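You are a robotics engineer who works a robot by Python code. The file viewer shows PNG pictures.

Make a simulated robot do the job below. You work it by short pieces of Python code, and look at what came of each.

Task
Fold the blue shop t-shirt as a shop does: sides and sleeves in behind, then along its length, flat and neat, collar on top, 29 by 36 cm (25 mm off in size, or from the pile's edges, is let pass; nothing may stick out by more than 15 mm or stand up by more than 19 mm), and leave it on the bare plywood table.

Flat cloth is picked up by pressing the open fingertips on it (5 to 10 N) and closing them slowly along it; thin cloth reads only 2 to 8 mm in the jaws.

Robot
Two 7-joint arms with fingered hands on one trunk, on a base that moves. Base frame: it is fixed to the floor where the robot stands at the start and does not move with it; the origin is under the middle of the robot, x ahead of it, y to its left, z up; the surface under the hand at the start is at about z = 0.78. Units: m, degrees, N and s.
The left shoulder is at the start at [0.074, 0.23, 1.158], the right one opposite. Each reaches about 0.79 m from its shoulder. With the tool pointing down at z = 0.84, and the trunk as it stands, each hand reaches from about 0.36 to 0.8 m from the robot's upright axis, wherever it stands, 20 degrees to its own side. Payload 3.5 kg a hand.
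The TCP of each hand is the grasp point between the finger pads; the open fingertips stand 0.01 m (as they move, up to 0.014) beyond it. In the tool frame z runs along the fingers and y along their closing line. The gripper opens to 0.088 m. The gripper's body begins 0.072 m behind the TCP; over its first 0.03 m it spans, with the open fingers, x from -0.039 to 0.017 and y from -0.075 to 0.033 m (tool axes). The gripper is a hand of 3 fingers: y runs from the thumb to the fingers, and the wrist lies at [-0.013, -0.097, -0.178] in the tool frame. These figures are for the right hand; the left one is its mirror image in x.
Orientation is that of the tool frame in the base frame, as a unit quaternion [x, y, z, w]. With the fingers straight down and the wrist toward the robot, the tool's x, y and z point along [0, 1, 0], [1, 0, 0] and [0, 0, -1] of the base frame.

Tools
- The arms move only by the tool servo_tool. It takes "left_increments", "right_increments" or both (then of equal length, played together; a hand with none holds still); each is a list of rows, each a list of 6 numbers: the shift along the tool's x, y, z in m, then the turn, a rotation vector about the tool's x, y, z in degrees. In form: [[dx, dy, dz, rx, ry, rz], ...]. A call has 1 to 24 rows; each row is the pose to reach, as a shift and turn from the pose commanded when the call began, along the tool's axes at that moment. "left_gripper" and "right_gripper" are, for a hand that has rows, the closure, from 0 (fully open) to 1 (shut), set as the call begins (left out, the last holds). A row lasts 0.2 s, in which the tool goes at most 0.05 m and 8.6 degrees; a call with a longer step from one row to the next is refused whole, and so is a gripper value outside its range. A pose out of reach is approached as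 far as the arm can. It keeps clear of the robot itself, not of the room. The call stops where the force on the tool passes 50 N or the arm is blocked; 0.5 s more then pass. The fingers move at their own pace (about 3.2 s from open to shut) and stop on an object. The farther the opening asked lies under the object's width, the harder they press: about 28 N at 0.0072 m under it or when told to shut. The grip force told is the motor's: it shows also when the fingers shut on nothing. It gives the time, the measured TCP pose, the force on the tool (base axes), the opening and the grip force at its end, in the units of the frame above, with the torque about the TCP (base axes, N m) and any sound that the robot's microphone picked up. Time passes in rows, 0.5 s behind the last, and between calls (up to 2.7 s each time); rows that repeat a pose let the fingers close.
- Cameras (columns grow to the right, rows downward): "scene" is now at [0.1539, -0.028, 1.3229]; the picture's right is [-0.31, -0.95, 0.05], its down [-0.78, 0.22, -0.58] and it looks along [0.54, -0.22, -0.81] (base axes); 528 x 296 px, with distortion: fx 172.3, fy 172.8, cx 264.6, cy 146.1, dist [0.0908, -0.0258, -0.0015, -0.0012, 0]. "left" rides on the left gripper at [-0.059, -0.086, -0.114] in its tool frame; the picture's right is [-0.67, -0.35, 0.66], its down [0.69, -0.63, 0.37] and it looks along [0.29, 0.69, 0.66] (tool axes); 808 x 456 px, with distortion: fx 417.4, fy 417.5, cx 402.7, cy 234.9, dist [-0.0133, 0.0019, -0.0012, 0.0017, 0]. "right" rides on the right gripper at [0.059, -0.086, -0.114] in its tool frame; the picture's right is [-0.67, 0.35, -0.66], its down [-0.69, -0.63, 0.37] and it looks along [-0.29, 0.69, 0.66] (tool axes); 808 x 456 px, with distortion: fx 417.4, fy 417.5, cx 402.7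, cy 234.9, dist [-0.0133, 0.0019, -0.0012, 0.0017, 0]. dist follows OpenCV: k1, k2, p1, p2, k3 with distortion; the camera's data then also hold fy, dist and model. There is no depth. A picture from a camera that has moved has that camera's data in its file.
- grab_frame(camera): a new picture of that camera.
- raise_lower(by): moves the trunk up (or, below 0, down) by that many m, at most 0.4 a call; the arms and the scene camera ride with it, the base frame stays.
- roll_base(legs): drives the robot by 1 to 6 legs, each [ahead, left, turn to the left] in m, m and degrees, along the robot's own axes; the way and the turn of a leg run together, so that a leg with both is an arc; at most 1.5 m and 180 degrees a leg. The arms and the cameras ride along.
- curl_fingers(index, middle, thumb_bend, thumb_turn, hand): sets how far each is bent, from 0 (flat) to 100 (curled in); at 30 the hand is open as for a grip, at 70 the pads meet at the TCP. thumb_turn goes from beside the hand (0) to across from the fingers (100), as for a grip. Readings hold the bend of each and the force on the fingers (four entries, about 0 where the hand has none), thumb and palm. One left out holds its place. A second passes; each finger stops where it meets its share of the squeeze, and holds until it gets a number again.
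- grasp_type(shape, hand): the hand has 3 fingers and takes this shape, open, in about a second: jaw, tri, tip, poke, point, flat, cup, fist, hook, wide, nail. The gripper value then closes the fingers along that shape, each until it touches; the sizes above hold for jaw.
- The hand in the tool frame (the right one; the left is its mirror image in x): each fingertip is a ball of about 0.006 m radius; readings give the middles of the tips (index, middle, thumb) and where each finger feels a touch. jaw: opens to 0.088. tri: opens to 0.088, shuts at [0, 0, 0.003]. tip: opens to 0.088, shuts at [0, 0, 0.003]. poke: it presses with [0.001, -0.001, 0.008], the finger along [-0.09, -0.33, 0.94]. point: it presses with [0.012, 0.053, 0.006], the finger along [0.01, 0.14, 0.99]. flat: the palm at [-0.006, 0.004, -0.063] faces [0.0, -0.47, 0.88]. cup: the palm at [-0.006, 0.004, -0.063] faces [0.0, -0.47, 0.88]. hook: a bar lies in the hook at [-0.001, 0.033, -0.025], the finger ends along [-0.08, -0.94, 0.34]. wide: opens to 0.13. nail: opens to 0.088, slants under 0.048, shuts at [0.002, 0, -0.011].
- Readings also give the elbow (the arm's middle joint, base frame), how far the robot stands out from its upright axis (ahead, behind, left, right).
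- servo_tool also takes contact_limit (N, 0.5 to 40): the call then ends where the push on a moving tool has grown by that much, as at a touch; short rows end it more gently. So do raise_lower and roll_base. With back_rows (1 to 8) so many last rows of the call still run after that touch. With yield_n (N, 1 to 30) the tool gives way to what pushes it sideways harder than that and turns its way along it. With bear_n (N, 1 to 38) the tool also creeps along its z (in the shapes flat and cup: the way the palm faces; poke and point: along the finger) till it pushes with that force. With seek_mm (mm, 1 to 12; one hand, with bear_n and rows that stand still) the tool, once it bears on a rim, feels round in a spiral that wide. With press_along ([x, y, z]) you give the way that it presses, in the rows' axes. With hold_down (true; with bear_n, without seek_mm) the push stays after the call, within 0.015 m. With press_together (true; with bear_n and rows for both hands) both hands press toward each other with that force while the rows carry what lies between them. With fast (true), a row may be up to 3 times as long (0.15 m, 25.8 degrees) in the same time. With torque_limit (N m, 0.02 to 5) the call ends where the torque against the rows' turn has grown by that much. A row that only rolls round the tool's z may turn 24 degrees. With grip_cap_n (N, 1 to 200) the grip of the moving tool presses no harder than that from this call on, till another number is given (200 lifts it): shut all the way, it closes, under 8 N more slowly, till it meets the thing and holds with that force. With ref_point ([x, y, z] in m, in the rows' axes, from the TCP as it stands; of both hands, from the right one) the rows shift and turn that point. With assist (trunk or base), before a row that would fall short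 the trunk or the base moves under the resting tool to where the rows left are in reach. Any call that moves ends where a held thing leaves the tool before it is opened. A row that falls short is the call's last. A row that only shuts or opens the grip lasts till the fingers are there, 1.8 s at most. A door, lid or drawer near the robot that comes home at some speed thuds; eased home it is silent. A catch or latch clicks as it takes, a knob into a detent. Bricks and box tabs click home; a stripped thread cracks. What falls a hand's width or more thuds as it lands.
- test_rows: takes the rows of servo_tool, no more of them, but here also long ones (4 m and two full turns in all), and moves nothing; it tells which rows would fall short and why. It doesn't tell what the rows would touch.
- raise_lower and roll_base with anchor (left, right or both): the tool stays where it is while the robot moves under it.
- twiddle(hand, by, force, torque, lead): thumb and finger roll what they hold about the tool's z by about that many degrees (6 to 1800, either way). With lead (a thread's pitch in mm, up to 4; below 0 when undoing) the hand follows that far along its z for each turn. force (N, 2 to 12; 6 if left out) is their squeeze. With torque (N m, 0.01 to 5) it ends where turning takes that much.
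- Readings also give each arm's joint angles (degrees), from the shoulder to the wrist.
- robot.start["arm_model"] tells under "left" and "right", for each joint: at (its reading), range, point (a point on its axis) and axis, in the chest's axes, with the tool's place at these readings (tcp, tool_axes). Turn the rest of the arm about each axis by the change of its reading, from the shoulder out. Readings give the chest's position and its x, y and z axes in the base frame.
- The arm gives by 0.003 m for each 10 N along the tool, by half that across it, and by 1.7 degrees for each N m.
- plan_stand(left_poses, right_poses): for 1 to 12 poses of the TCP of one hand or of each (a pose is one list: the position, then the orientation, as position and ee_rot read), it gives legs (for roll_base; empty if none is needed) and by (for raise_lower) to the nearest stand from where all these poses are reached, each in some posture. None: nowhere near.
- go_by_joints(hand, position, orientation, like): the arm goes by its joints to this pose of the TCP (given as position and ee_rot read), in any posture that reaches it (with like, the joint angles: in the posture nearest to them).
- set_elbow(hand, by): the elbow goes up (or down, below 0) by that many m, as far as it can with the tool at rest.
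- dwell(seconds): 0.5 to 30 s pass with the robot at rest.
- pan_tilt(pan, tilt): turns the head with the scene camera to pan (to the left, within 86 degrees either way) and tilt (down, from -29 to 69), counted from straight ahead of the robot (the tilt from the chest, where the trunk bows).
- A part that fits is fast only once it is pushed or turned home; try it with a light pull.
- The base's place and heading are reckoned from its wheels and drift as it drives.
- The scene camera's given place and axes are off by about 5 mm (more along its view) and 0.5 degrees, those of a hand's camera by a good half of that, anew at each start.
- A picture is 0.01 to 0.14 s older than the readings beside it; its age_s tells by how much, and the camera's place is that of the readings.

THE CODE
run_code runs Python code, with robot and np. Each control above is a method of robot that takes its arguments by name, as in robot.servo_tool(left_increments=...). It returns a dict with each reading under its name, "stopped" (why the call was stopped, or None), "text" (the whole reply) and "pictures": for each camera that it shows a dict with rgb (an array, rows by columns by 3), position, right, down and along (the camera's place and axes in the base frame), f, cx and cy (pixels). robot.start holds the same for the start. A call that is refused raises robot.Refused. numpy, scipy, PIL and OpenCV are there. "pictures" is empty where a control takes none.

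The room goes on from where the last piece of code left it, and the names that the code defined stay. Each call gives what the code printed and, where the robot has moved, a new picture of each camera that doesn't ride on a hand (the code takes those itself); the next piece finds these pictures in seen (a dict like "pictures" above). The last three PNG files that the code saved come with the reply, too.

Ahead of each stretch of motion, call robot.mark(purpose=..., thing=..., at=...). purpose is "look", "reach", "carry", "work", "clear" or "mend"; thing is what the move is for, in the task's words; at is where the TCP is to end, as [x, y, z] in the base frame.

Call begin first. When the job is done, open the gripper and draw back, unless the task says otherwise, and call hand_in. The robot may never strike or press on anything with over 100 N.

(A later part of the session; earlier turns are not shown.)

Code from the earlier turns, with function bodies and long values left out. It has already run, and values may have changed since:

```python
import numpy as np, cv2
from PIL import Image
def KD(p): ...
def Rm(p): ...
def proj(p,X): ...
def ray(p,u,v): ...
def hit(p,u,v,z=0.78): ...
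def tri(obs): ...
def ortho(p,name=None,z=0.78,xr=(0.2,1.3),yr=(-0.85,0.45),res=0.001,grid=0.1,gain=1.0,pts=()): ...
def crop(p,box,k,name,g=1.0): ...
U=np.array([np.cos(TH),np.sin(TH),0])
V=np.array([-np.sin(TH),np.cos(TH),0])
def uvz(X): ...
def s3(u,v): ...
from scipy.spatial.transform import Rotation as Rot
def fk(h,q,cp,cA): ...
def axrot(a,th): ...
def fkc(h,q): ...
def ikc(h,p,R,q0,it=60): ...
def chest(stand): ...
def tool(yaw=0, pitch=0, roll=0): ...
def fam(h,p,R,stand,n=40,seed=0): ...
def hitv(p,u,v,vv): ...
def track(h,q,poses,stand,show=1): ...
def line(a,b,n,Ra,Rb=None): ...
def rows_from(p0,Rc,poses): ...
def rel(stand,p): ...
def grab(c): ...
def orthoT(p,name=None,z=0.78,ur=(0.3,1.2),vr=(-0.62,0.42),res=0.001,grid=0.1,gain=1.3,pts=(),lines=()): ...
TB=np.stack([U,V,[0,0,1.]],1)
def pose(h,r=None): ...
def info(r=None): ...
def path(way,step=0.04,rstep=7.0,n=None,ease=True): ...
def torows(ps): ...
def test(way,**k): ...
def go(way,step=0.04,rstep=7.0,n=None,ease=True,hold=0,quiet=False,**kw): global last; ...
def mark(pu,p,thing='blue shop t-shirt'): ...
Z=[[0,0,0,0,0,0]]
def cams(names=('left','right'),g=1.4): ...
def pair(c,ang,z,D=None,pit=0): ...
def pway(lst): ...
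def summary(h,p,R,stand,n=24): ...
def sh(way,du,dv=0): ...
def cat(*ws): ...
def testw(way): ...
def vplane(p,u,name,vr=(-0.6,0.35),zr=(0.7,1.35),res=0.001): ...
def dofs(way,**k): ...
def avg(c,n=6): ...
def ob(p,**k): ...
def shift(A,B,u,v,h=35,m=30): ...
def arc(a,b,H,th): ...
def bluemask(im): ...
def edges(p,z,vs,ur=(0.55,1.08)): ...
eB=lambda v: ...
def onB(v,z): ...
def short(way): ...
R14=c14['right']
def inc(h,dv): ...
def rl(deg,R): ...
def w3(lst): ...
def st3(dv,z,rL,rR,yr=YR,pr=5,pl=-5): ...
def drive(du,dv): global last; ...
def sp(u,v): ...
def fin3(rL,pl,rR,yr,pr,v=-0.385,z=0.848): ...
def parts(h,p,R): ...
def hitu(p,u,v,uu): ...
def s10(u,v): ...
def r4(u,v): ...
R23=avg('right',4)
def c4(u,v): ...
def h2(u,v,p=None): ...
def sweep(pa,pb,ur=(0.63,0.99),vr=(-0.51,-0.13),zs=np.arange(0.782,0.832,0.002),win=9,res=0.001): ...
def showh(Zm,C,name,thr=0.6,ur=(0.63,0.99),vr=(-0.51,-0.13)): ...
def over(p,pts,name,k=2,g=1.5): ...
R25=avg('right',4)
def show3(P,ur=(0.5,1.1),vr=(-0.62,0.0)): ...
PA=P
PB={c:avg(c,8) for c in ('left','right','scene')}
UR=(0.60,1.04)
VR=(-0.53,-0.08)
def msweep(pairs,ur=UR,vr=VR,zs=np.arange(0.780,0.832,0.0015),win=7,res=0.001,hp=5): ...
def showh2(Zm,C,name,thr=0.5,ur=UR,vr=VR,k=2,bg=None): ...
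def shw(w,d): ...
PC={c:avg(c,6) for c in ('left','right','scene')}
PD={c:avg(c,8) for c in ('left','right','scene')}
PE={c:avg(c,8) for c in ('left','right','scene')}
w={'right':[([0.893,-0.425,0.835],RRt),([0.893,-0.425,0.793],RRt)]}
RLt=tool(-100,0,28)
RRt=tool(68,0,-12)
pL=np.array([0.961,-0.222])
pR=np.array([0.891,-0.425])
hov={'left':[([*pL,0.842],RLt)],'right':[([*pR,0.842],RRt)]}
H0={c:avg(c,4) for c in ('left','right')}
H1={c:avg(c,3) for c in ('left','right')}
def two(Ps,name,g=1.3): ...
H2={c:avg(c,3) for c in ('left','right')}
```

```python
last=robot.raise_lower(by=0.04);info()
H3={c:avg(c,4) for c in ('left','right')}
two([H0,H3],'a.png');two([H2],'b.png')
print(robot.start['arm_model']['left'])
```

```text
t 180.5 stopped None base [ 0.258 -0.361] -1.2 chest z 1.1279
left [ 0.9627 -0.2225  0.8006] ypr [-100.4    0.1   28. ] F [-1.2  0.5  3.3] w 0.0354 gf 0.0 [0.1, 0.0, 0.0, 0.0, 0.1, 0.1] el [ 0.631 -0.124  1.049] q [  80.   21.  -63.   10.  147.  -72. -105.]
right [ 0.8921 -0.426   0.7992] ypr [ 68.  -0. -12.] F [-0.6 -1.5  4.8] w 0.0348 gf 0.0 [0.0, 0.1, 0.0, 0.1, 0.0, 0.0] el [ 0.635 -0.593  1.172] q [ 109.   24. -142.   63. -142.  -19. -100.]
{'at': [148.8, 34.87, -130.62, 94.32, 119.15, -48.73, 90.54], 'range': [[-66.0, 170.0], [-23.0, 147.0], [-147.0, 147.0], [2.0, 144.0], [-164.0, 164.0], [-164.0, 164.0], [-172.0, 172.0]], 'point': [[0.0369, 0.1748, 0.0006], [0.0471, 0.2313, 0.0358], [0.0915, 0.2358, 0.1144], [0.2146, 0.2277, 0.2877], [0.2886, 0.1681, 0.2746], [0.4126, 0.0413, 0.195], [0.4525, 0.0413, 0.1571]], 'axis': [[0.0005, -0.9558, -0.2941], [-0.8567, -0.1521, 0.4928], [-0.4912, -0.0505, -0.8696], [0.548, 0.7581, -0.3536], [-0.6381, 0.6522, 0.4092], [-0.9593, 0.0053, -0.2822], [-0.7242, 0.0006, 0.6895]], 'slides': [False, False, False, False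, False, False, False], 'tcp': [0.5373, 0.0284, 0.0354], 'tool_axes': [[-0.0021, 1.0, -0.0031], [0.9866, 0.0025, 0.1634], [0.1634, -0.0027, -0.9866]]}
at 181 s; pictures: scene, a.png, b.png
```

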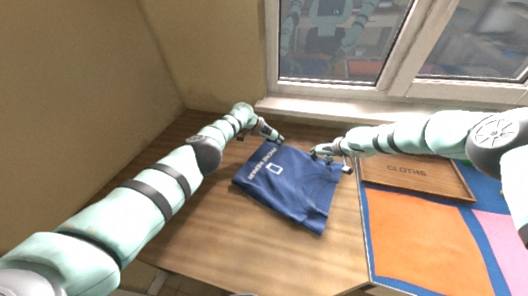

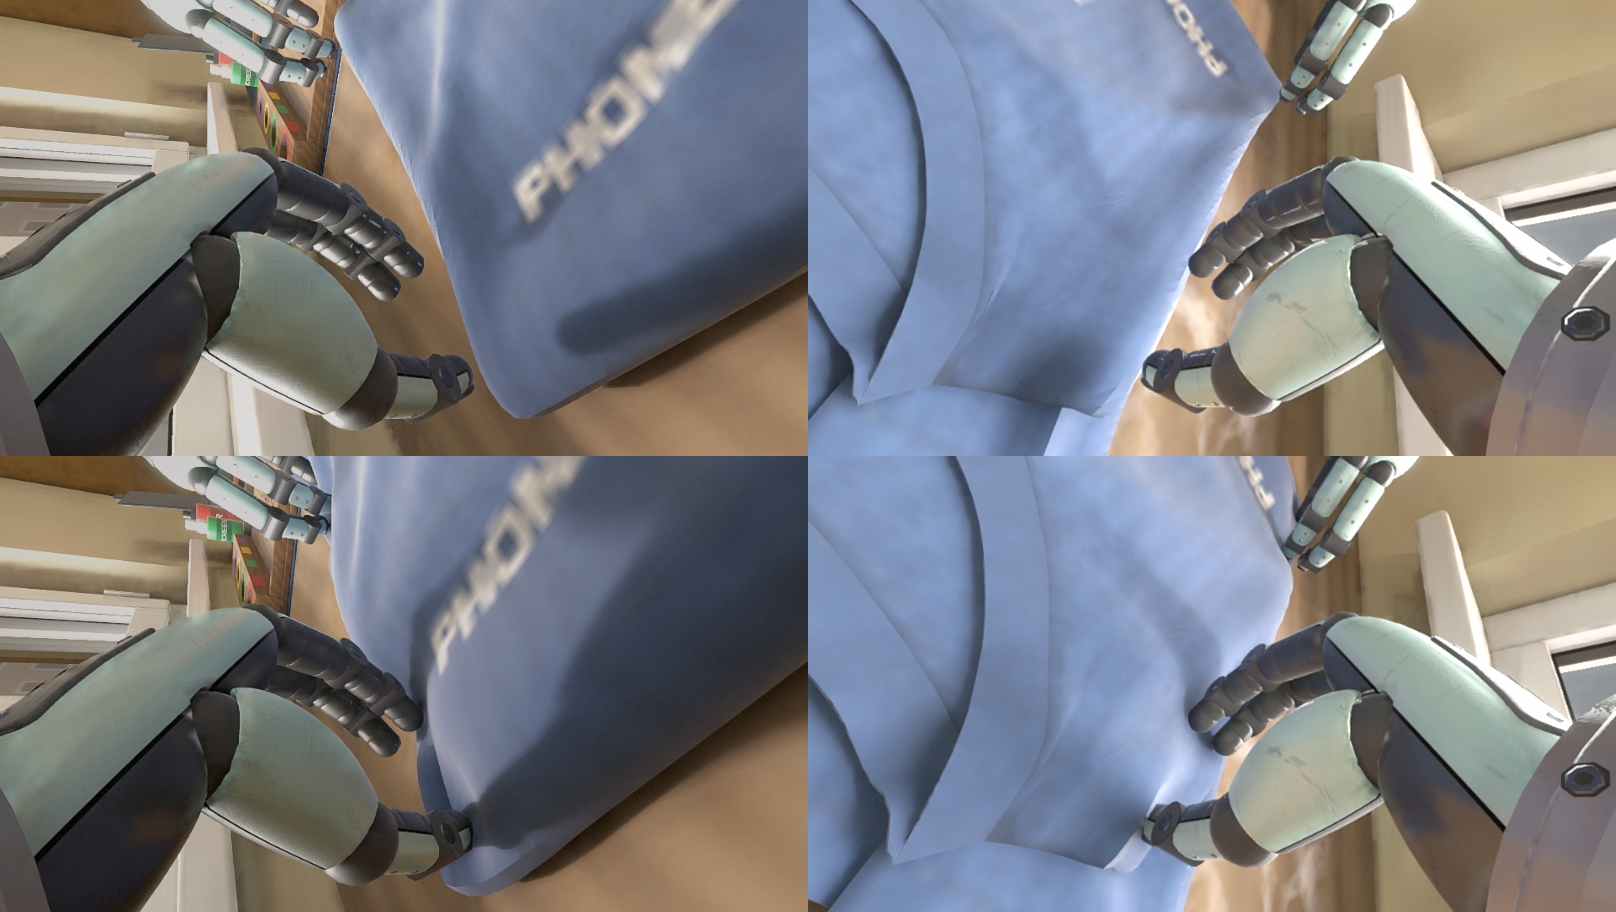

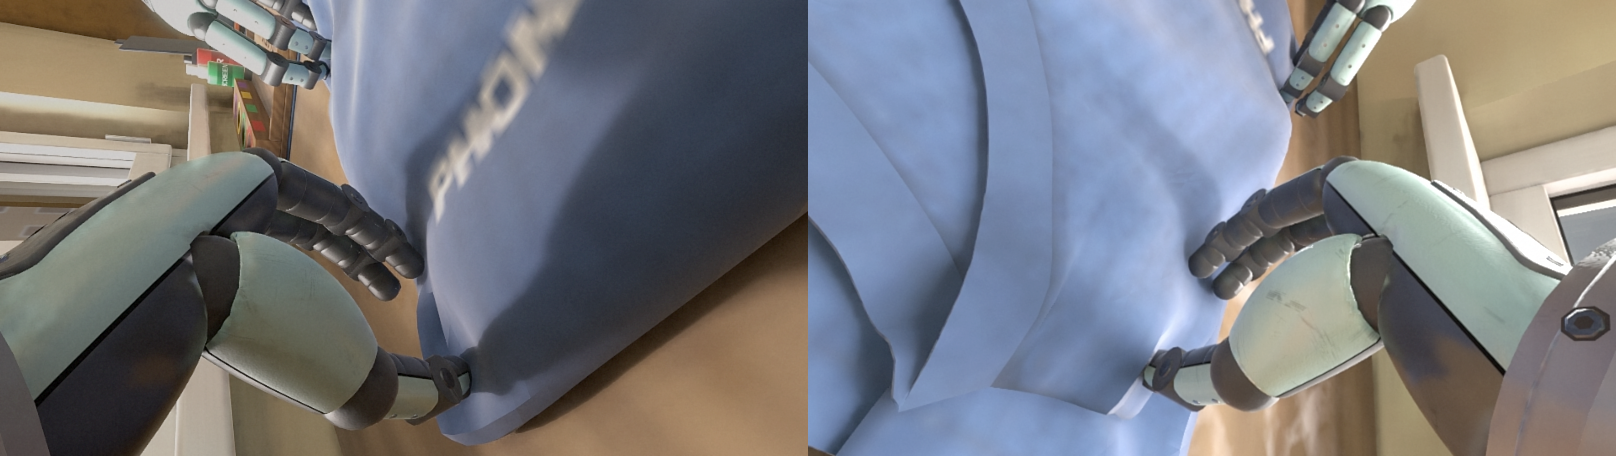

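```python
print(last['text'][:400])
print(short(path(hov,step=0.014)))
```

```text
time_s: 180.5
left_position: [0.8468, -0.5091, 0.8006]
left_ee_rot: [0.941, -0.238, 0.234, 0.06]
left_ft_force: [-1.0, 0.9, 3.3]
left_wrist_torque: [-0.34, 0.04, 0.04]
left_grip_width: 0.0354
left_finger_force: 0.0
left_shape: jaw
left_bend: [53.0, 54.0, 54.0, 100.0]
left_finger forces: [0.1, 0.0, 0.0, 0.0, 0.1, 0.1]
left_fingertips: [[-0.0052, 0.0252, 0.0038], [0.0088, 0.024, 0.0041], [-0.0003, -
every row is in reach
at 181 s; pictures: scene
```

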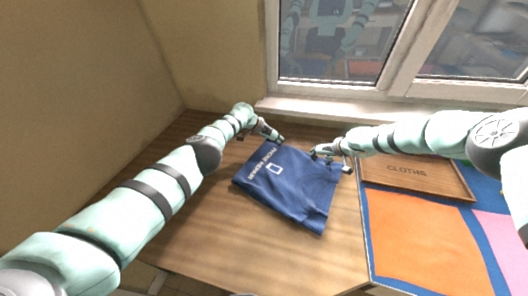

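```python
dofs(hov,step=0.014)
H3={c:avg(c,4) for c in ('left','right')}
two([H0,H3],'a.png')
def edgecmp(A,B,name):
    out=[]
    for c in ('left','right'):
        a=A[c]['rgb'].astype(np.float32);b=B[c]['rgb'].astype(np.float32)
        ma=(a[...,2]>a[...,0]*1.08).astype(np.uint8);im=(255*(b/255)**(1/1.3)).astype(np.uint8).copy()
        ma=cv2.morphologyEx(ma,cv2.MORPH_OPEN,np.ones((5,5)))
        e=cv2.morphologyEx(ma,cv2.MORPH_GRADIENT,np.ones((2,2)))>0;im[e]=(255,0,0);out.append(im)
    Image.fromarray(np.hstack(out)).save(name)
edgecmp(H0,H3,'b.png')
```

```text
t 182.6 stopped None base [ 0.258 -0.361] -1.2 chest z 1.1288
left [ 0.9594 -0.2223  0.8411] ypr [-99.8  -0.1  27.9] F [ 1.7 -0.7 -0.4] w 0.0348 gf 0.2 [0.0, 0.0, 0.0, 0.0, 0.1, 0.0] el [ 0.626 -0.053  1.068] q [ 80.  35. -69.  38. 142. -63. -92.]
right [ 0.8908 -0.4246  0.84  ] ypr [ 68.1  -0.1 -12. ] F [-1.5 -1.1 -1.4] w 0.0362 gf 0.0 [0.1, 0.0, 0.1, 0.0, 0.0, 0.0] el [ 0.629 -0.592  1.209] q [ 115.   26. -143.   68. -142.  -20.  -97.]
at 183 s; pictures: scene, a.png, b.png
```

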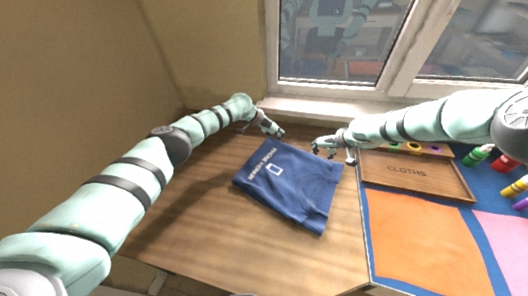

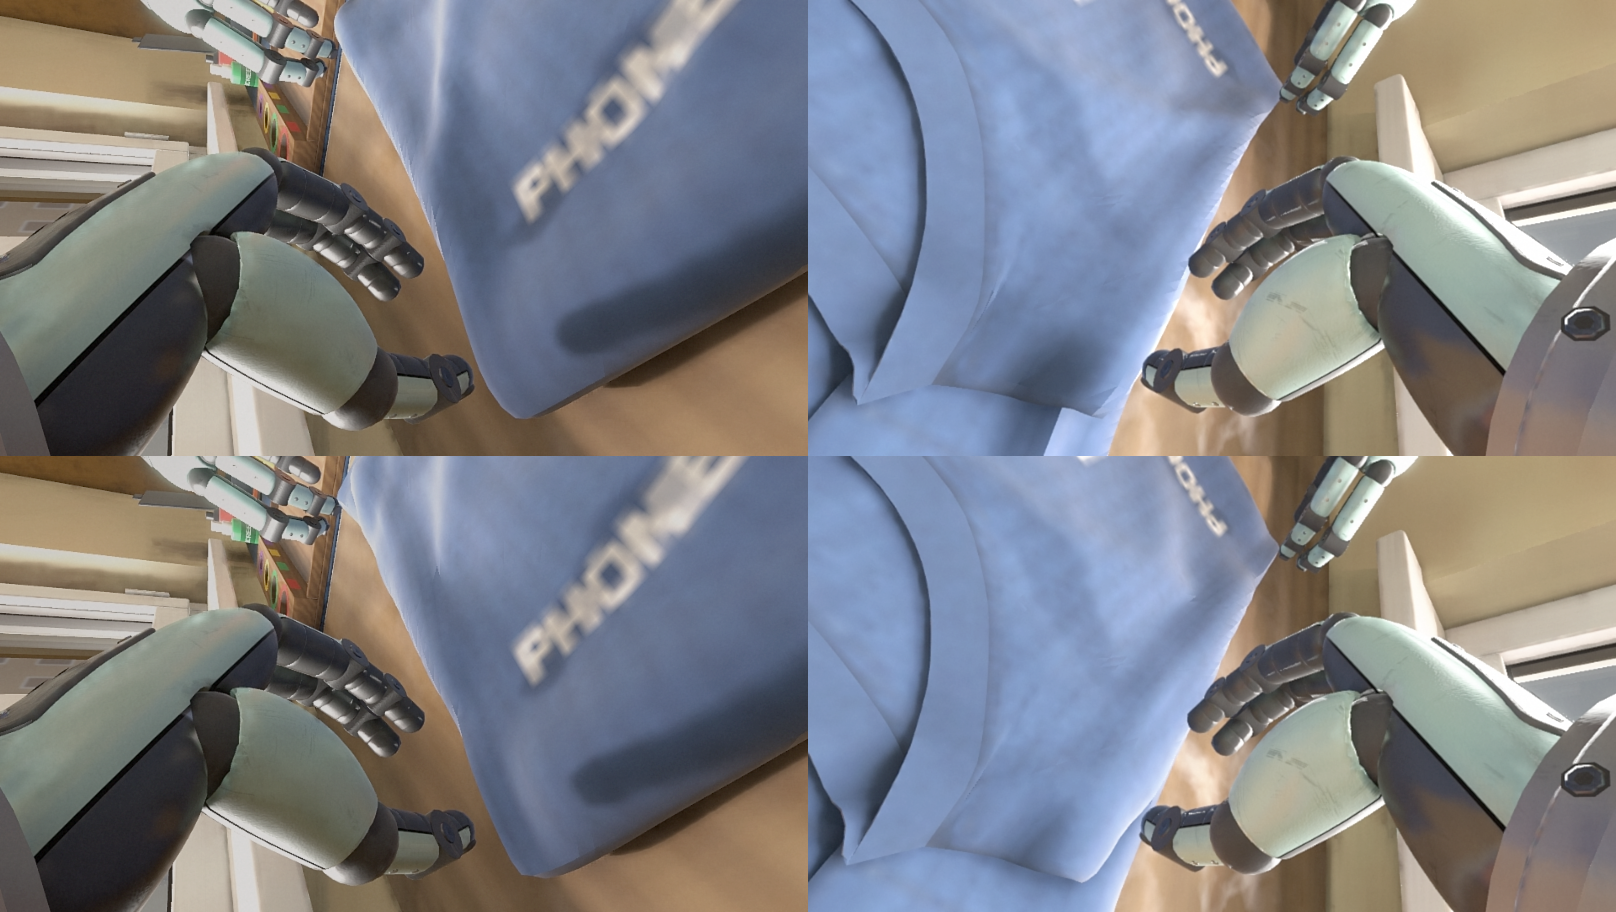

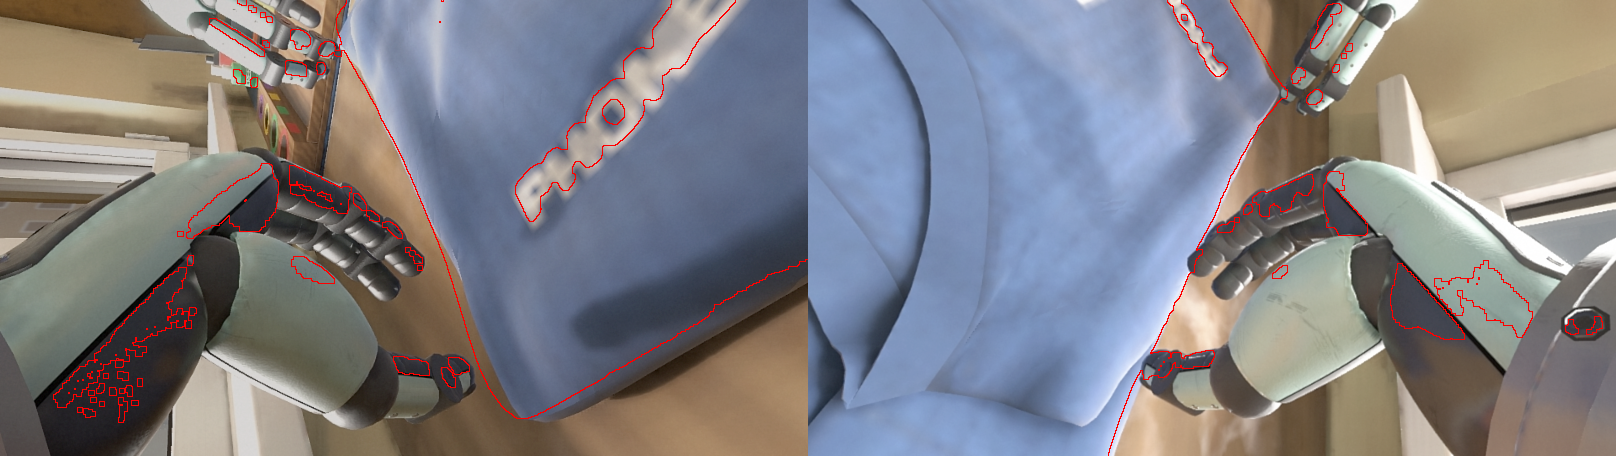

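```python
print(PA['left'].keys())
views=[]
for nm,S,b in [('A',PA,0),('B',PB,0),('C',PC,1),('D',PD,1),('E',PE,1),('H',H0,1)]:
    for c in ('left','right'): views.append((nm,c,b,S[c]))
# hand masks (fixed in the picture)
def handmask(c):
    m=np.ones((456,808),np.uint8)
    poly=np.array([(0,250),(160,155),(250,135),(300,150),(380,180),(440,240),(440,330),(485,350),(485,410),(400,445),(300,456),(0,456)])
    if c=='right': poly=np.c_[808-poly[:,0],poly[:,1]]
    cv2.fillPoly(m,[poly.astype(np.int32)],0);return m
HM={c:handmask(c) for c in('left','right')}
ur=(0.55,1.12);vr=(-0.55,0.0);res=0.0007
def orth(p,c,z):
    q=dict(p);g=np.log(p['rgb'].astype(np.float32).sum(-1)+5)
    us=np.arange(ur[1],ur[0],-res);vs=np.arange(vr[1],vr[0],-res);Vv,Uu=np.meshgrid(vs,us)
    X=Uu.reshape(-1,1)*U+Vv.reshape(-1,1)*V+np.array([0,0,z])
    uv=np.nan_to_num(proj(p,X),nan=-10).astype(np.float32);mx=uv[:,0].reshape(Uu.shape);my=uv[:,1].reshape(Uu.shape)
    im=cv2.remap(g,mx,my,cv2.INTER_CUBIC,borderMode=cv2.BORDER_REPLICATE);m=cv2.remap(HM[c],mx,my,cv2.INTER_NEAREST)
    return cv2.GaussianBlur(im,(0,0),1.0)-cv2.GaussianBlur(im,(0,0),8),m,mx,my
M=[]
for z in (0.78,0.798):
    O=[orth(v[3],v[1],z) for v in views]
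    for i in range(len(views)):
        a,ma,mxa,mya=O[i];h=18;s=22
        mae=cv2.erode(ma,np.ones((2*h+3,2*h+3)))
        pts=cv2.goodFeaturesToTrack(a,250,0.004,14,mask=mae,blockSize=15)
        if pts is None: continue
        for j in range(i+1,len(views)):
            b,mb,mxb,myb=O[j];mbe=cv2.erode(mb,np.ones((2*h+13,2*h+13)))
            for x,y in pts[:,0].astype(int):
                if min(x,y)<h+s or y>=a.shape[0]-h-s or x>=a.shape[1]-h-s or not mbe[y,x]: continue
                r=cv2.matchTemplate(b[y-h-s:y+h+s+1,x-h-s:x+h+s+1],a[y-h:y+h+1,x-h:x+h+1],cv2.TM_CCOEFF_NORMED)
                yy,xx=np.unravel_index(r.argmax(),r.shape)
                if r.max()<0.85 or min(xx,yy)<3 or max(xx,yy)>2*s-3: continue
                Hs=np.array([[r[yy,xx+2]+r[yy,xx-2]-2*r[yy,xx],(r[yy+2,xx+2]+r[yy-2,xx-2]-r[yy+2,xx-2]-r[yy-2,xx+2])/4],[0,r[yy+2,xx]+r[yy-2,xx]-2*r[yy,xx]]])/4;Hs[1,0]=Hs[0,1]
                if np.linalg.eigvalsh(-Hs).min()<0.012: continue
                gx=np.array([r[yy,xx+1]-r[yy,xx-1],r[yy+1,xx]-r[yy-1,xx]])/2;d=np.clip(-np.linalg.solve(Hs,gx),-1,1)
                X2=np.float32([[x+xx-s+d[0]]]);Y2=np.float32([[y+yy-s+d[1]]])
                M.append((i,j,mxa[y,x],mya[y,x],float(cv2.remap(mxb,X2,Y2,cv2.INTER_LINEAR)[0,0]),float(cv2.remap(myb,X2,Y2,cv2.INTER_LINEAR)[0,0]),z))
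M=np.array(M);print(len(M))
from collections import Counter
print(Counter((views[int(m[0])][0]+views[int(m[0])][1][0],views[int(m[1])][0]+views[int(m[1])][1][0]) for m in M))
```

```text
dict_keys(['position', 'right', 'down', 'along', 'f', 'cx', 'cy', 'fy', 'dist', 'model', 'age_s', 'rgb'])
1060
Counter({('Al', 'Bl'): 98, ('Dl', 'El'): 69, ('Al', 'Cr'): 61, ('Cr', 'Dr'): 51, ('Br', 'Cr'): 49, ('El', 'Hl'): 49, ('Al', 'Dl'): 49, ('Br', 'Dr'): 48, ('Al', 'Br'): 37, ('Bl', 'Br'): 36, ('Dr', 'Er'): 33, ('Er', 'Hr'): 33, ('Cl', 'Dl'): 30, ('Bl', 'Dl'): 26, ('Dr', 'Hr'): 25, ('Cr', 'Dl'): 25, ('Al', 'Cl'): 24, ('Al', 'Dr'): 24, ('Bl', 'Cr'): 23, ('Al', 'El'): 23, ('Ar', 'Br'): 22, ('Bl', 'Dr'): 20, ('Ar', 'Dr'): 17, ('Cl', 'Cr'): 13, ('Cr', 'El'): 13, ('Dl', 'Dr'): 13, ('Dl', 'Hl'): 12, ('Bl', 'El'): 11, ('Br', 'Hr'): 10, ('Al', 'Hl'): 10, ('Br', 'Er'): 9, ('Br', 'Dl'): 9, ('Dr', 'El'): 9, ('Cr', 'Hl'): 8, ('Br', 'Cl'): 7, ('Ar', 'Er'): 6, ('Bl', 'Hl'): 6, ('Cr', 'Hr'): 6, ('Cr', 'Er'): 5, ('Dr', 'Hl'): 5, ('Br', 'El'): 4, ('Cl', 'El'): 4, ('Ar', 'Bl'): 3, ('Al', 'Er'): 3, ('Al', 'Hr'): 3, ('Bl', 'Er'): 3, ('Bl', 'Hr'): 3, ('Br', 'Hl'): 3, ('Cl', 'Hl'): 3, ('Ar', 'Hr'): 2, ('Cl', 'Dr'): 2, ('Al', 'Ar'): 1, ('Bl', 'Cl'): 1, ('Hl', 'Hr'): 1})
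at 183 s; pictures: none, as the robot has not moved
```

```python
from scipy.optimize import least_squares
def nrm(p,uv):
    K,d=KD(p);n=cv2.undistortPoints(np.array(uv,float).reshape(-1,1,2),K,d)[:,0];r=np.c_[n,np.ones(len(n))];return r/np.linalg.norm(r,axis=1,keepdims=True)
I_=M[:,0].astype(int);J_=M[:,1].astype(int)
NA=np.zeros((len(M),3));NB=NA.copy()
for k,v in enumerate(views):
    if (I_==k).any(): NA[I_==k]=nrm(v[3],M[I_==k,2:4])
    if (J_==k).any(): NB[J_==k]=nrm(v[3],M[J_==k,4:6])
base1=TB@np.array([0.258,-0.361,0])
def corr(p,c,x,b=1):
    o=0 if c=='left' else 6
    Rc=Rm(p).T;pos=p['position']+Rc@x[o:o+3];Rc=Rc@Rot.from_rotvec(x[o+3:o+6]).as_matrix()
    if b==0:
        Q=Rot.from_rotvec([0,0,x[14]]).as_matrix();pos=base1+Q@(pos-base1)+[x[12],x[13],0];Rc=Q@Rc
    return pos,Rc
def tri2(x):
    ps=[corr(v[3],v[1],x,v[2]) for v in views]
    if len(x)>15:
        ps=[(a+x[15+6*k:18+6*k],Rot.from_rotvec(x[18+6*k:21+6*k]).as_matrix()@R) for k,(a,R) in enumerate(ps)]
    Pp=np.array([a for a,b in ps]);Rr=np.array([b for a,b in ps])
    ra=np.einsum('nij,nj->ni',Rr[I_],NA);rb=np.einsum('nij,nj->ni',Rr[J_],NB);d=Pp[J_]-Pp[I_]
    n=np.cross(ra,rb);nn=np.linalg.norm(n,axis=1)
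    ta=np.einsum('ni,ni->n',np.cross(d,rb),n)/nn**2;tb=np.einsum('ni,ni->n',np.cross(d,ra),n)/nn**2
    X=(Pp[I_]+ra*ta[:,None]+Pp[J_]+rb*tb[:,None])/2
    return X,np.einsum('ni,ni->n',d,n)/nn/np.hypot(ta,tb)*417,nn
X0,e0,nn=tri2(np.zeros(15))
Xt=X0@TB  # table frame
def inpile(Xt,m=0.0):
    w=(Xt[:,0]-0.62)*0.95-(Xt[:,1]+0.43)*0.31;l=(Xt[:,0]-0.62)*0.31+(Xt[:,1]+0.43)*0.95
    return (w>-m)&(w<0.30+m)&(l>-m)&(l<0.35+m)
tab=(~inpile(Xt,0.04))&(M[:,6]==0.78)&(np.abs(X0[:,2]-0.78)<0.02)&(Xt[:,0]<1.1)&(Xt[:,1]>-0.53)
pile=inpile(Xt,-0.01)&(np.abs(X0[:,2]-0.80)<0.02)
print(tab.sum(),pile.sum())
pri=np.r_[[.003]*3,[.005]*3,[.003]*3,[.005]*3,.004,.004,.01,np.tile([.0005]*3+[.001]*3,len(views))]
def resid(x):
    X,e,nn=tri2(x)
    r=np.r_[e[pile|tab]/0.5,((X[:,2]-0.78)*nn/0.0008)[tab]]
    r=np.sign(r)*np.sqrt(2*np.log1p(r*r/2))*0.7
    return np.r_[r,x/pri]
s=least_squares(resid,np.zeros(len(pri)),x_scale=pri);xs=s.x
X1,e1,nn=tri2(xs)
print('mount L',(xs[:3]*1000).round(1),np.degrees(xs[3:6]).round(2),'R',(xs[6:9]*1000).round(1),np.degrees(xs[9:12]).round(2),'base',xs[12:15].round(4))
print('epi med',np.median(np.abs(e0[pile])),np.median(np.abs(e1[pile])),'table z',np.median(X0[tab,2]),np.median(X1[tab,2]),np.percentile(X1[tab,2],[20,80]))
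print(np.abs(xs[15:].reshape(-1,6)).max(0))
lg=pile&(np.hypot(Xt[:,0]-0.82,Xt[:,1]+0.27)<0.025)
print('logo z',np.percentile(X0[lg,2],[10,50,90]),np.percentile(X1[lg,2],[10,50,90]))
```

```text
28 981
mount L [ 0.5 -1.3  7.2] [-0.12  0.03  0.22] R [ 0.7 -1.4 -4. ] [-0.06 -0.07 -0.19] base [-0.0015 -0.0019 -0.0018]
epi med 1.1950422230374014 0.09770192330974592 table z 0.7789911757720152 0.7795768521400432 [0.7791575  0.77983582]
[0.000199   0.00036061 0.0002774  0.00046903 0.00048303 0.00045507]
logo z [0.7914284  0.79657757 0.8024965 ] [0.79615982 0.79691995 0.79747922]
at 183 s; pictures: none, as the robot has not moved
```

```python
def cal(p,c,b=1):
    pos,Rc=corr(p,c,xs,b);q=dict(p);q['position']=pos;q['right'],q['down'],q['along']=Rc.T;q['cam']=c;return q
def mv(Vs,ur=UR,vr=VR,zs=np.arange(0.778,0.83,0.001),win=4,res=0.001,hp=3.5,lo=0.8,minang=0.12):
    us=np.arange(ur[1],ur[0],-res);vs=np.arange(vr[1],vr[0],-res);Vv,Uu=np.meshgrid(vs,us)
    gs=[np.log(p['rgb'].astype(np.float32).sum(-1)+5) for p in Vs];sc=[];W=[]
    G=lambda x:cv2.GaussianBlur(x,(0,0),win)
    for z in zs:
        X=Uu.reshape(-1,1)*U+Vv.reshape(-1,1)*V+np.array([0,0,z]);ims=[]
        for p,g in zip(Vs,gs):
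            uv=np.nan_to_num(proj(p,X),nan=-10).astype(np.float32);mx=uv[:,0].reshape(Uu.shape);my=uv[:,1].reshape(Uu.shape)
            im=cv2.remap(g,mx,my,cv2.INTER_CUBIC,borderMode=cv2.BORDER_REPLICATE);m=cv2.remap(HM[p['cam']],mx,my,cv2.INTER_NEAREST)
            m=cv2.erode(m,np.ones((9,9))).astype(np.float32)
            a=cv2.GaussianBlur(im,(0,0),lo)-cv2.GaussianBlur(im,(0,0),hp)
            a=np.tanh(a/0.015)
            a=a/np.sqrt(G(a*a)+1e-3)*m
            ims.append((a,m))
        S=sum(a for a,m in ims);Q=sum(a*a for a,m in ims);N=sum(m for a,m in ims)
        num=G(S*S-Q);den=G(N*N-N)
        sc.append(num/(den+1.0));W.append(den)
    sc=np.array(sc);return zs[sc.argmax(0)],sc.max(0),sc
V0=[cal(v[3],v[1],v[2]) for v in views]
Z0,C0,sc0=mv(V0,win=5)
showh2(Z0,C0,'a.png',thr=0.15)
```

```text
at 183 s; pictures: a.png
```

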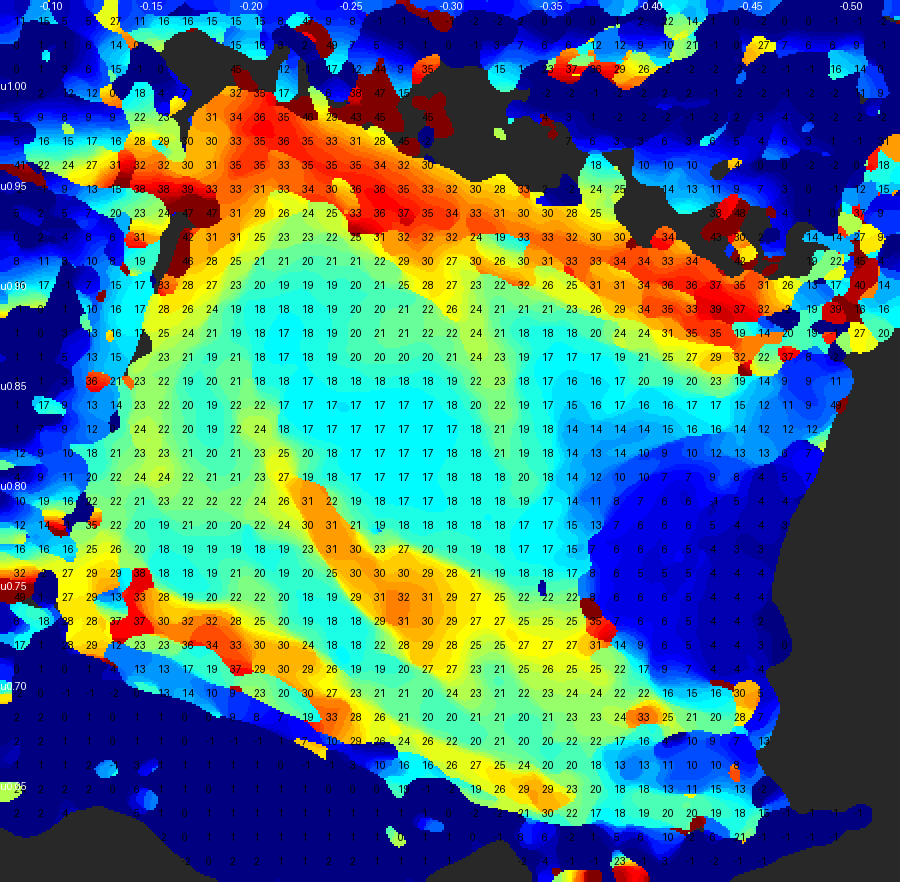

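```python
lst=[]
for k,v in list(globals().items()):
    if isinstance(v,dict):
        if 'rgb' in v: lst.append((k,v['rgb'].shape[1],uvz(v['position']).tolist()))
        else:
            for c,q in v.items():
                if isinstance(q,dict) and 'rgb' in q: lst.append((k+'.'+str(c),q['rgb'].shape[1],uvz(q['position']).tolist()))
print([l for l in lst if l[1]==808])
crop(PB['right'],(170,220,400,400),6,'a.png',g=1.2)
crop(PA['right'],(170,220,400,430),5,'b.png',g=1.2)
```

```text
[('P.left', 808, [0.613, -0.187, 0.998]), ('P.right', 808, [0.597, -0.369, 0.996]), ('S.left', 808, [0.872, -0.118, 0.916]), ('S.right', 808, [0.785, -0.473, 0.941]), ('Lc', 808, [0.462, 0.116, 1.19]), ('Rc', 808, [0.41, -0.206, 1.15]), ('L1', 808, [0.497, -0.339, 1.19]), ('R1', 808, [0.348, -0.628, 1.15]), ('L2', 808, [0.527, 0.151, 0.985]), ('R2', 808, [0.582, -0.347, 0.984]), ('c3.left', 808, [0.862, 0.092, 0.928]), ('c3.right', 808, [0.862, -0.421, 0.926]), ('L4', 808, [0.772, 0.062, 1.016]), ('R4', 808, [0.794, -0.415, 1.013]), ('L5', 808, [0.626, 0.059, 1.016]), ('R5', 808, [0.644, -0.418, 1.014]), ('L6', 808, [0.398, -0.023, 0.953]), ('R6', 808, [0.513, -0.413, 0.954]), ('c7.left', 808, [0.395, -0.021, 0.907]), ('c7.right', 808, [0.519, -0.407, 0.906]), ('c8.left', 808, [0.737, -0.021, 0.896]), ('c8.right', 808, [0.639, -0.416, 0.929]), ('c9.left', 808, [0.767, -0.049, 0.874]), ('c9.right', 808, [0.646, -0.411, 0.984]), ('R9', 808, [0.646, -0.411, 0.984]), ('c10.left', 808, [0.611, -0.009, 0.986]), ('c10.right', 808, [0.6, -0.408, 0.948]), ('R10', 808, [0.6, -0.408, 0.948]), ('Ra', 808, [0.6, -0.425, 0.996]), ('R11', 808, [0.6, -0.408, 0.947]), ('c12.left', 808, [0.609, -0.027, 0.911]), ('c12.right', 808, [0.592, -0.287, 0.911]), ('c13.left', 808, [0.614, 0.113, 0.984]), ('c13.right',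 808, [0.596, -0.431, 0.983]), ('R13', 808, [0.596, -0.431, 0.983]), ('L13', 808, [0.614, 0.113, 0.984]), ('c14.left', 808, [0.713, -0.138, 0.997]), ('c14.right', 808, [0.422, -0.058, 0.982]), ('L14', 808, [0.713, -0.138, 0.997]), ('R14', 808, [0.422, -0.058, 0.982]), ('c15.left', 808, [0.87, 0.081, 0.988]), ('c15.right', 808, [0.578, 0.143, 0.971]), ('c16.left', 808, [0.856, 0.082, 0.913]), ('c16.right', 808, [0.586, 0.145, 0.898]), ('pr', 808, [0.597, -0.369, 0.996]), ('c17.left', 808, [0.849, -0.015, 0.997]), ('c17.right', 808, [0.602, 0.055, 1.014]), ('c18.left', 808, [0.848, -0.22, 0.997]), ('c18.right', 808, [0.601, -0.15, 1.014]), ('c19.left', 808, [0.845, -0.42, 0.997]), ('c19.right', 808, [0.598, -0.347, 1.014]), ('R19', 808, [0.598, -0.347, 1.014]), ('L19', 808, [0.845, -0.418, 0.997]), ('pl', 808, [0.613, -0.187, 0.998]), ('c20.left', 808, [0.811, -0.494, 0.848]), ('c20.right', 808, [0.641, -0.5, 0.951]), ('R20', 808, [0.641, -0.5, 0.951]), ('c21.left', 808, [0.798, -0.59, 0.976]), ('c21.right', 808, [0.606, -0.561, 1.052]), ('R21', 808, [0.606, -0.561, 1.052]), ('L21', 808, [0.798, -0.59, 0.976]), ('La', 808, [0.714, -0.228, 0.914]), ('R22', 808, [0.606, -0.561, 1.051]), ('L22', 808, [0.795, -0.567, 0.939]), ('R23', 808, [0.606, -0.559, 1.051]), ('L23', 808, [0.614, -0.225, 0.974]), ('R24', 808, [0.6, -0.427, 0.995]), ('Rb', 808, [0.575, -0.384, 0.927]), ('R25', 808, [0.6, -0.426, 0.996]), ('L25', 808, [0.615, -0.225, 0.974]), ('P0.right', 808, [0.587, -0.267, 0.915]), ('PA.left', 808, [0.613, -0.187, 0.998]), ('PA.right', 808, [0.597, -0.369, 0.996]), ('PB.left', 808, [0.582, -0.231, 1.016]), ('PB.right', 808, [0.598, -0.509, 1.057]), ('PC.left', 808, [0.625, -0.078, 1.016]), ('PC.right', 808, [0.64, -0.358, 1.056]), ('PD.left', 808, [0.73, -0.092, 0.98]), ('PD.right',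 808, [0.714, -0.477, 1.004]), ('PE.left', 808, [0.813, -0.107, 0.946]), ('PE.right', 808, [0.776, -0.492, 0.969]), ('H0.left', 808, [0.872, -0.118, 0.916]), ('H0.right', 808, [0.785, -0.473, 0.941]), ('H1.left', 808, [0.874, -0.119, 0.875]), ('H1.right', 808, [0.785, -0.474, 0.9]), ('H2.left', 808, [0.873, -0.119, 0.872]), ('H2.right', 808, [0.785, -0.474, 0.896]), ('H3.left', 808, [0.87, -0.119, 0.915]), ('H3.right', 808, [0.784, -0.473, 0.939])]
at 183 s; pictures: a.png, b.png
```

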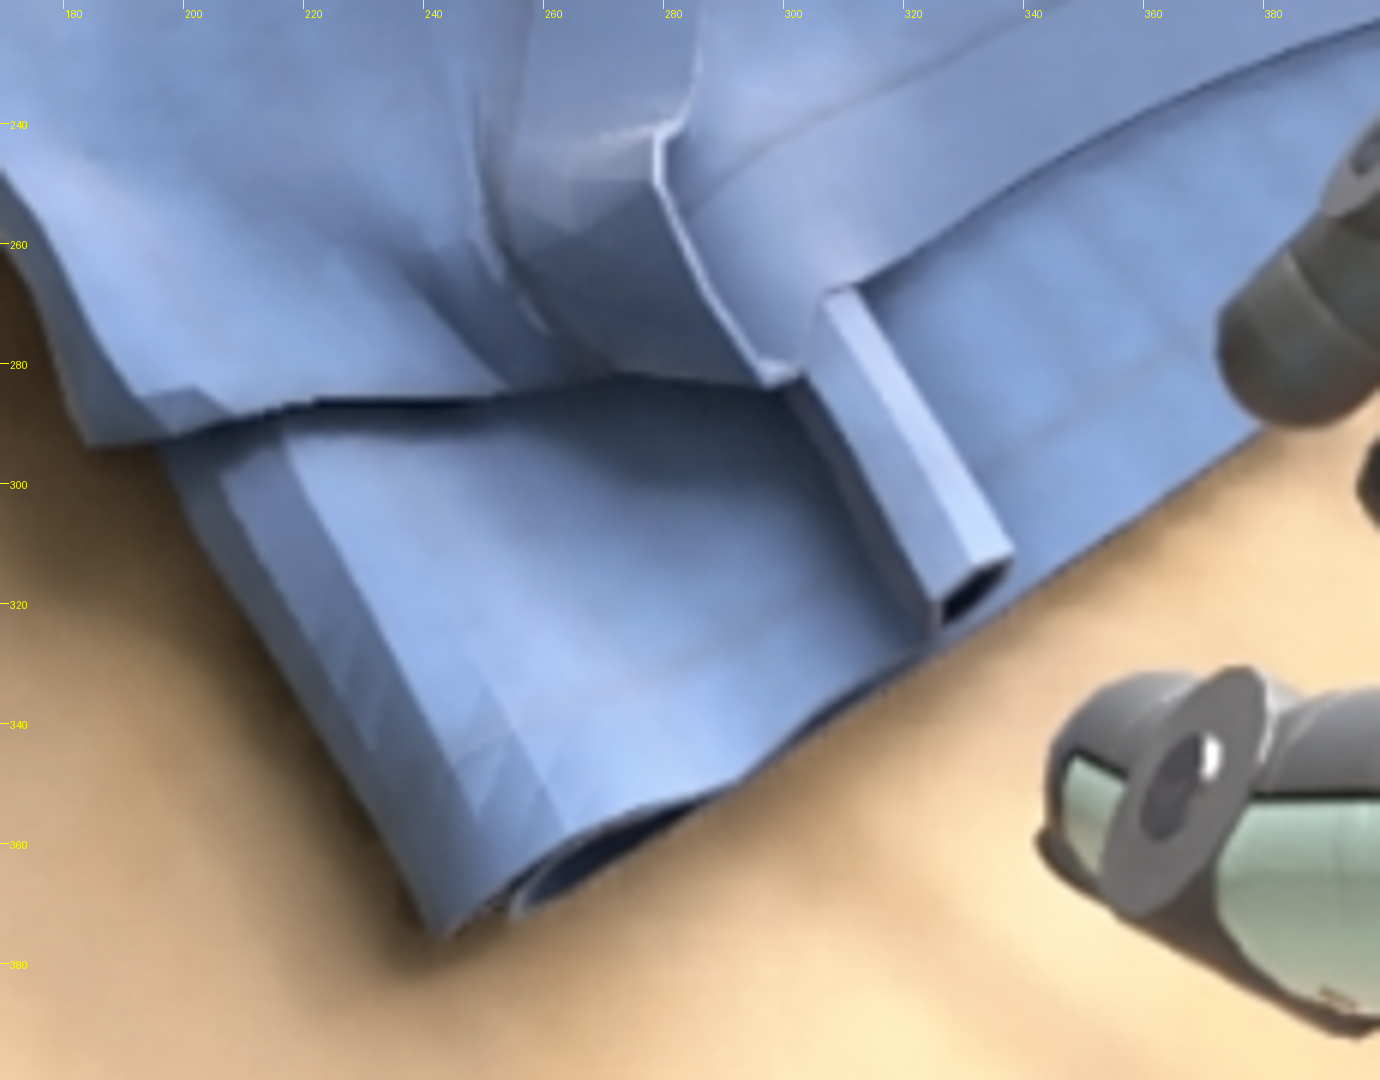

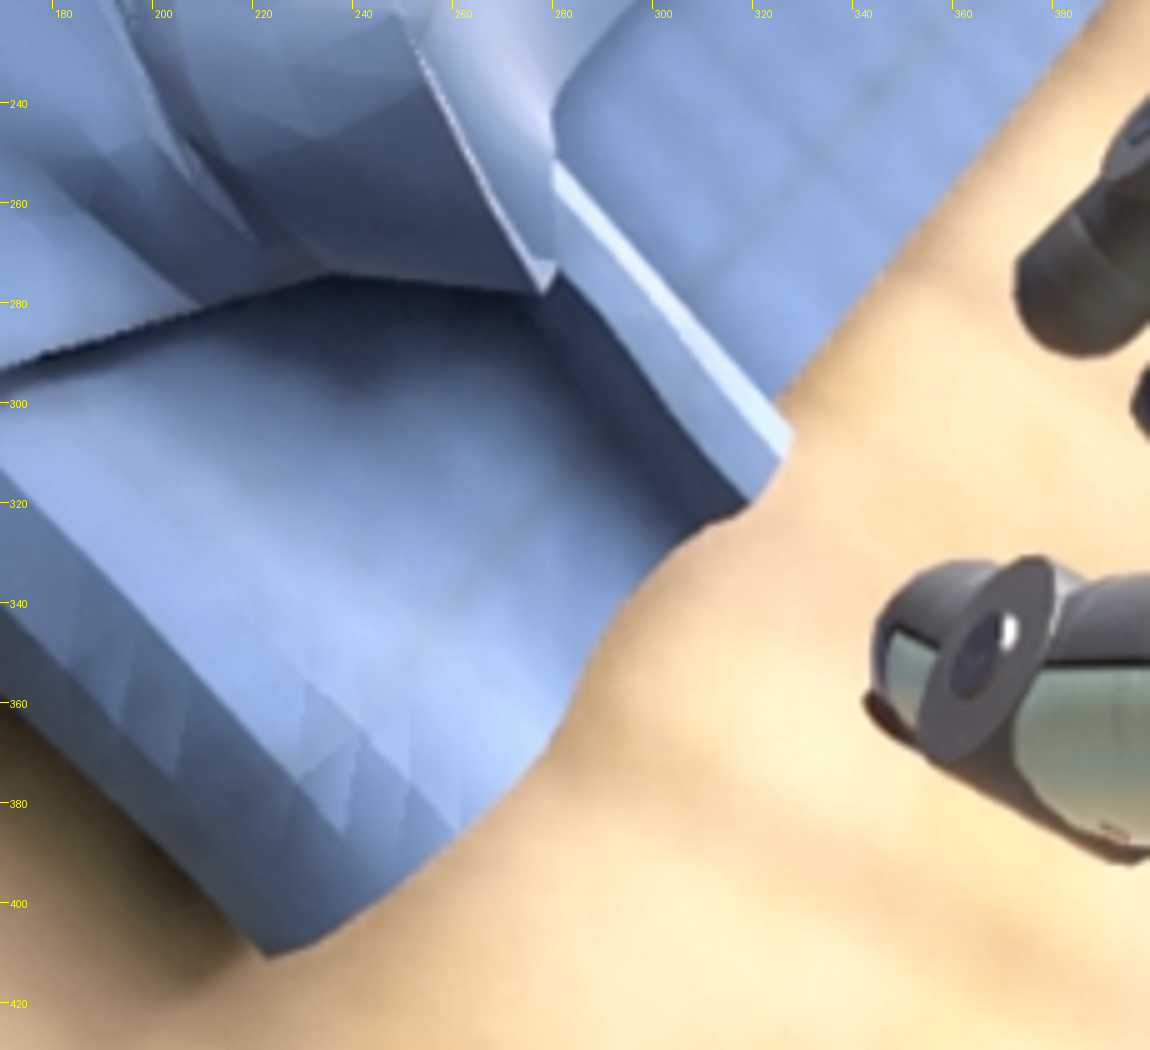

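```python
def big(p,name,g=1.2): Image.fromarray((255*(p['rgb']/255.)**(1/g)).astype(np.uint8)).resize((1616,912),Image.BICUBIC).save(name)
big(R23,'a.png');big(R25,'b.png');big(R14,'c.png')
pa=cal(PA['right'],'right',0);pb=cal(PB['right'],'right',0)
for nm,a,b in [('flap tip',(328,307),(338,311)),('flap near',(319,320),(326,319)),('collar pt',(278,278),(297,283)),('hem corner',(224,411),(243,375))]:
    X,e=tri([(pa,*a),(pb,*b)]);print(nm,uvz(X),np.round(e,4))
```

```text
flap tip [ 0.683 -0.45   0.801] [0.0003 0.0003]
flap near [ 0.673 -0.448  0.802] [0.0003 0.0003]
collar pt [ 0.68  -0.418  0.805] [0.0002 0.0002]
hem corner [ 0.618 -0.429  0.789] [0.0003 0.0003]
at 183 s; pictures: a.png, b.png, c.png
```

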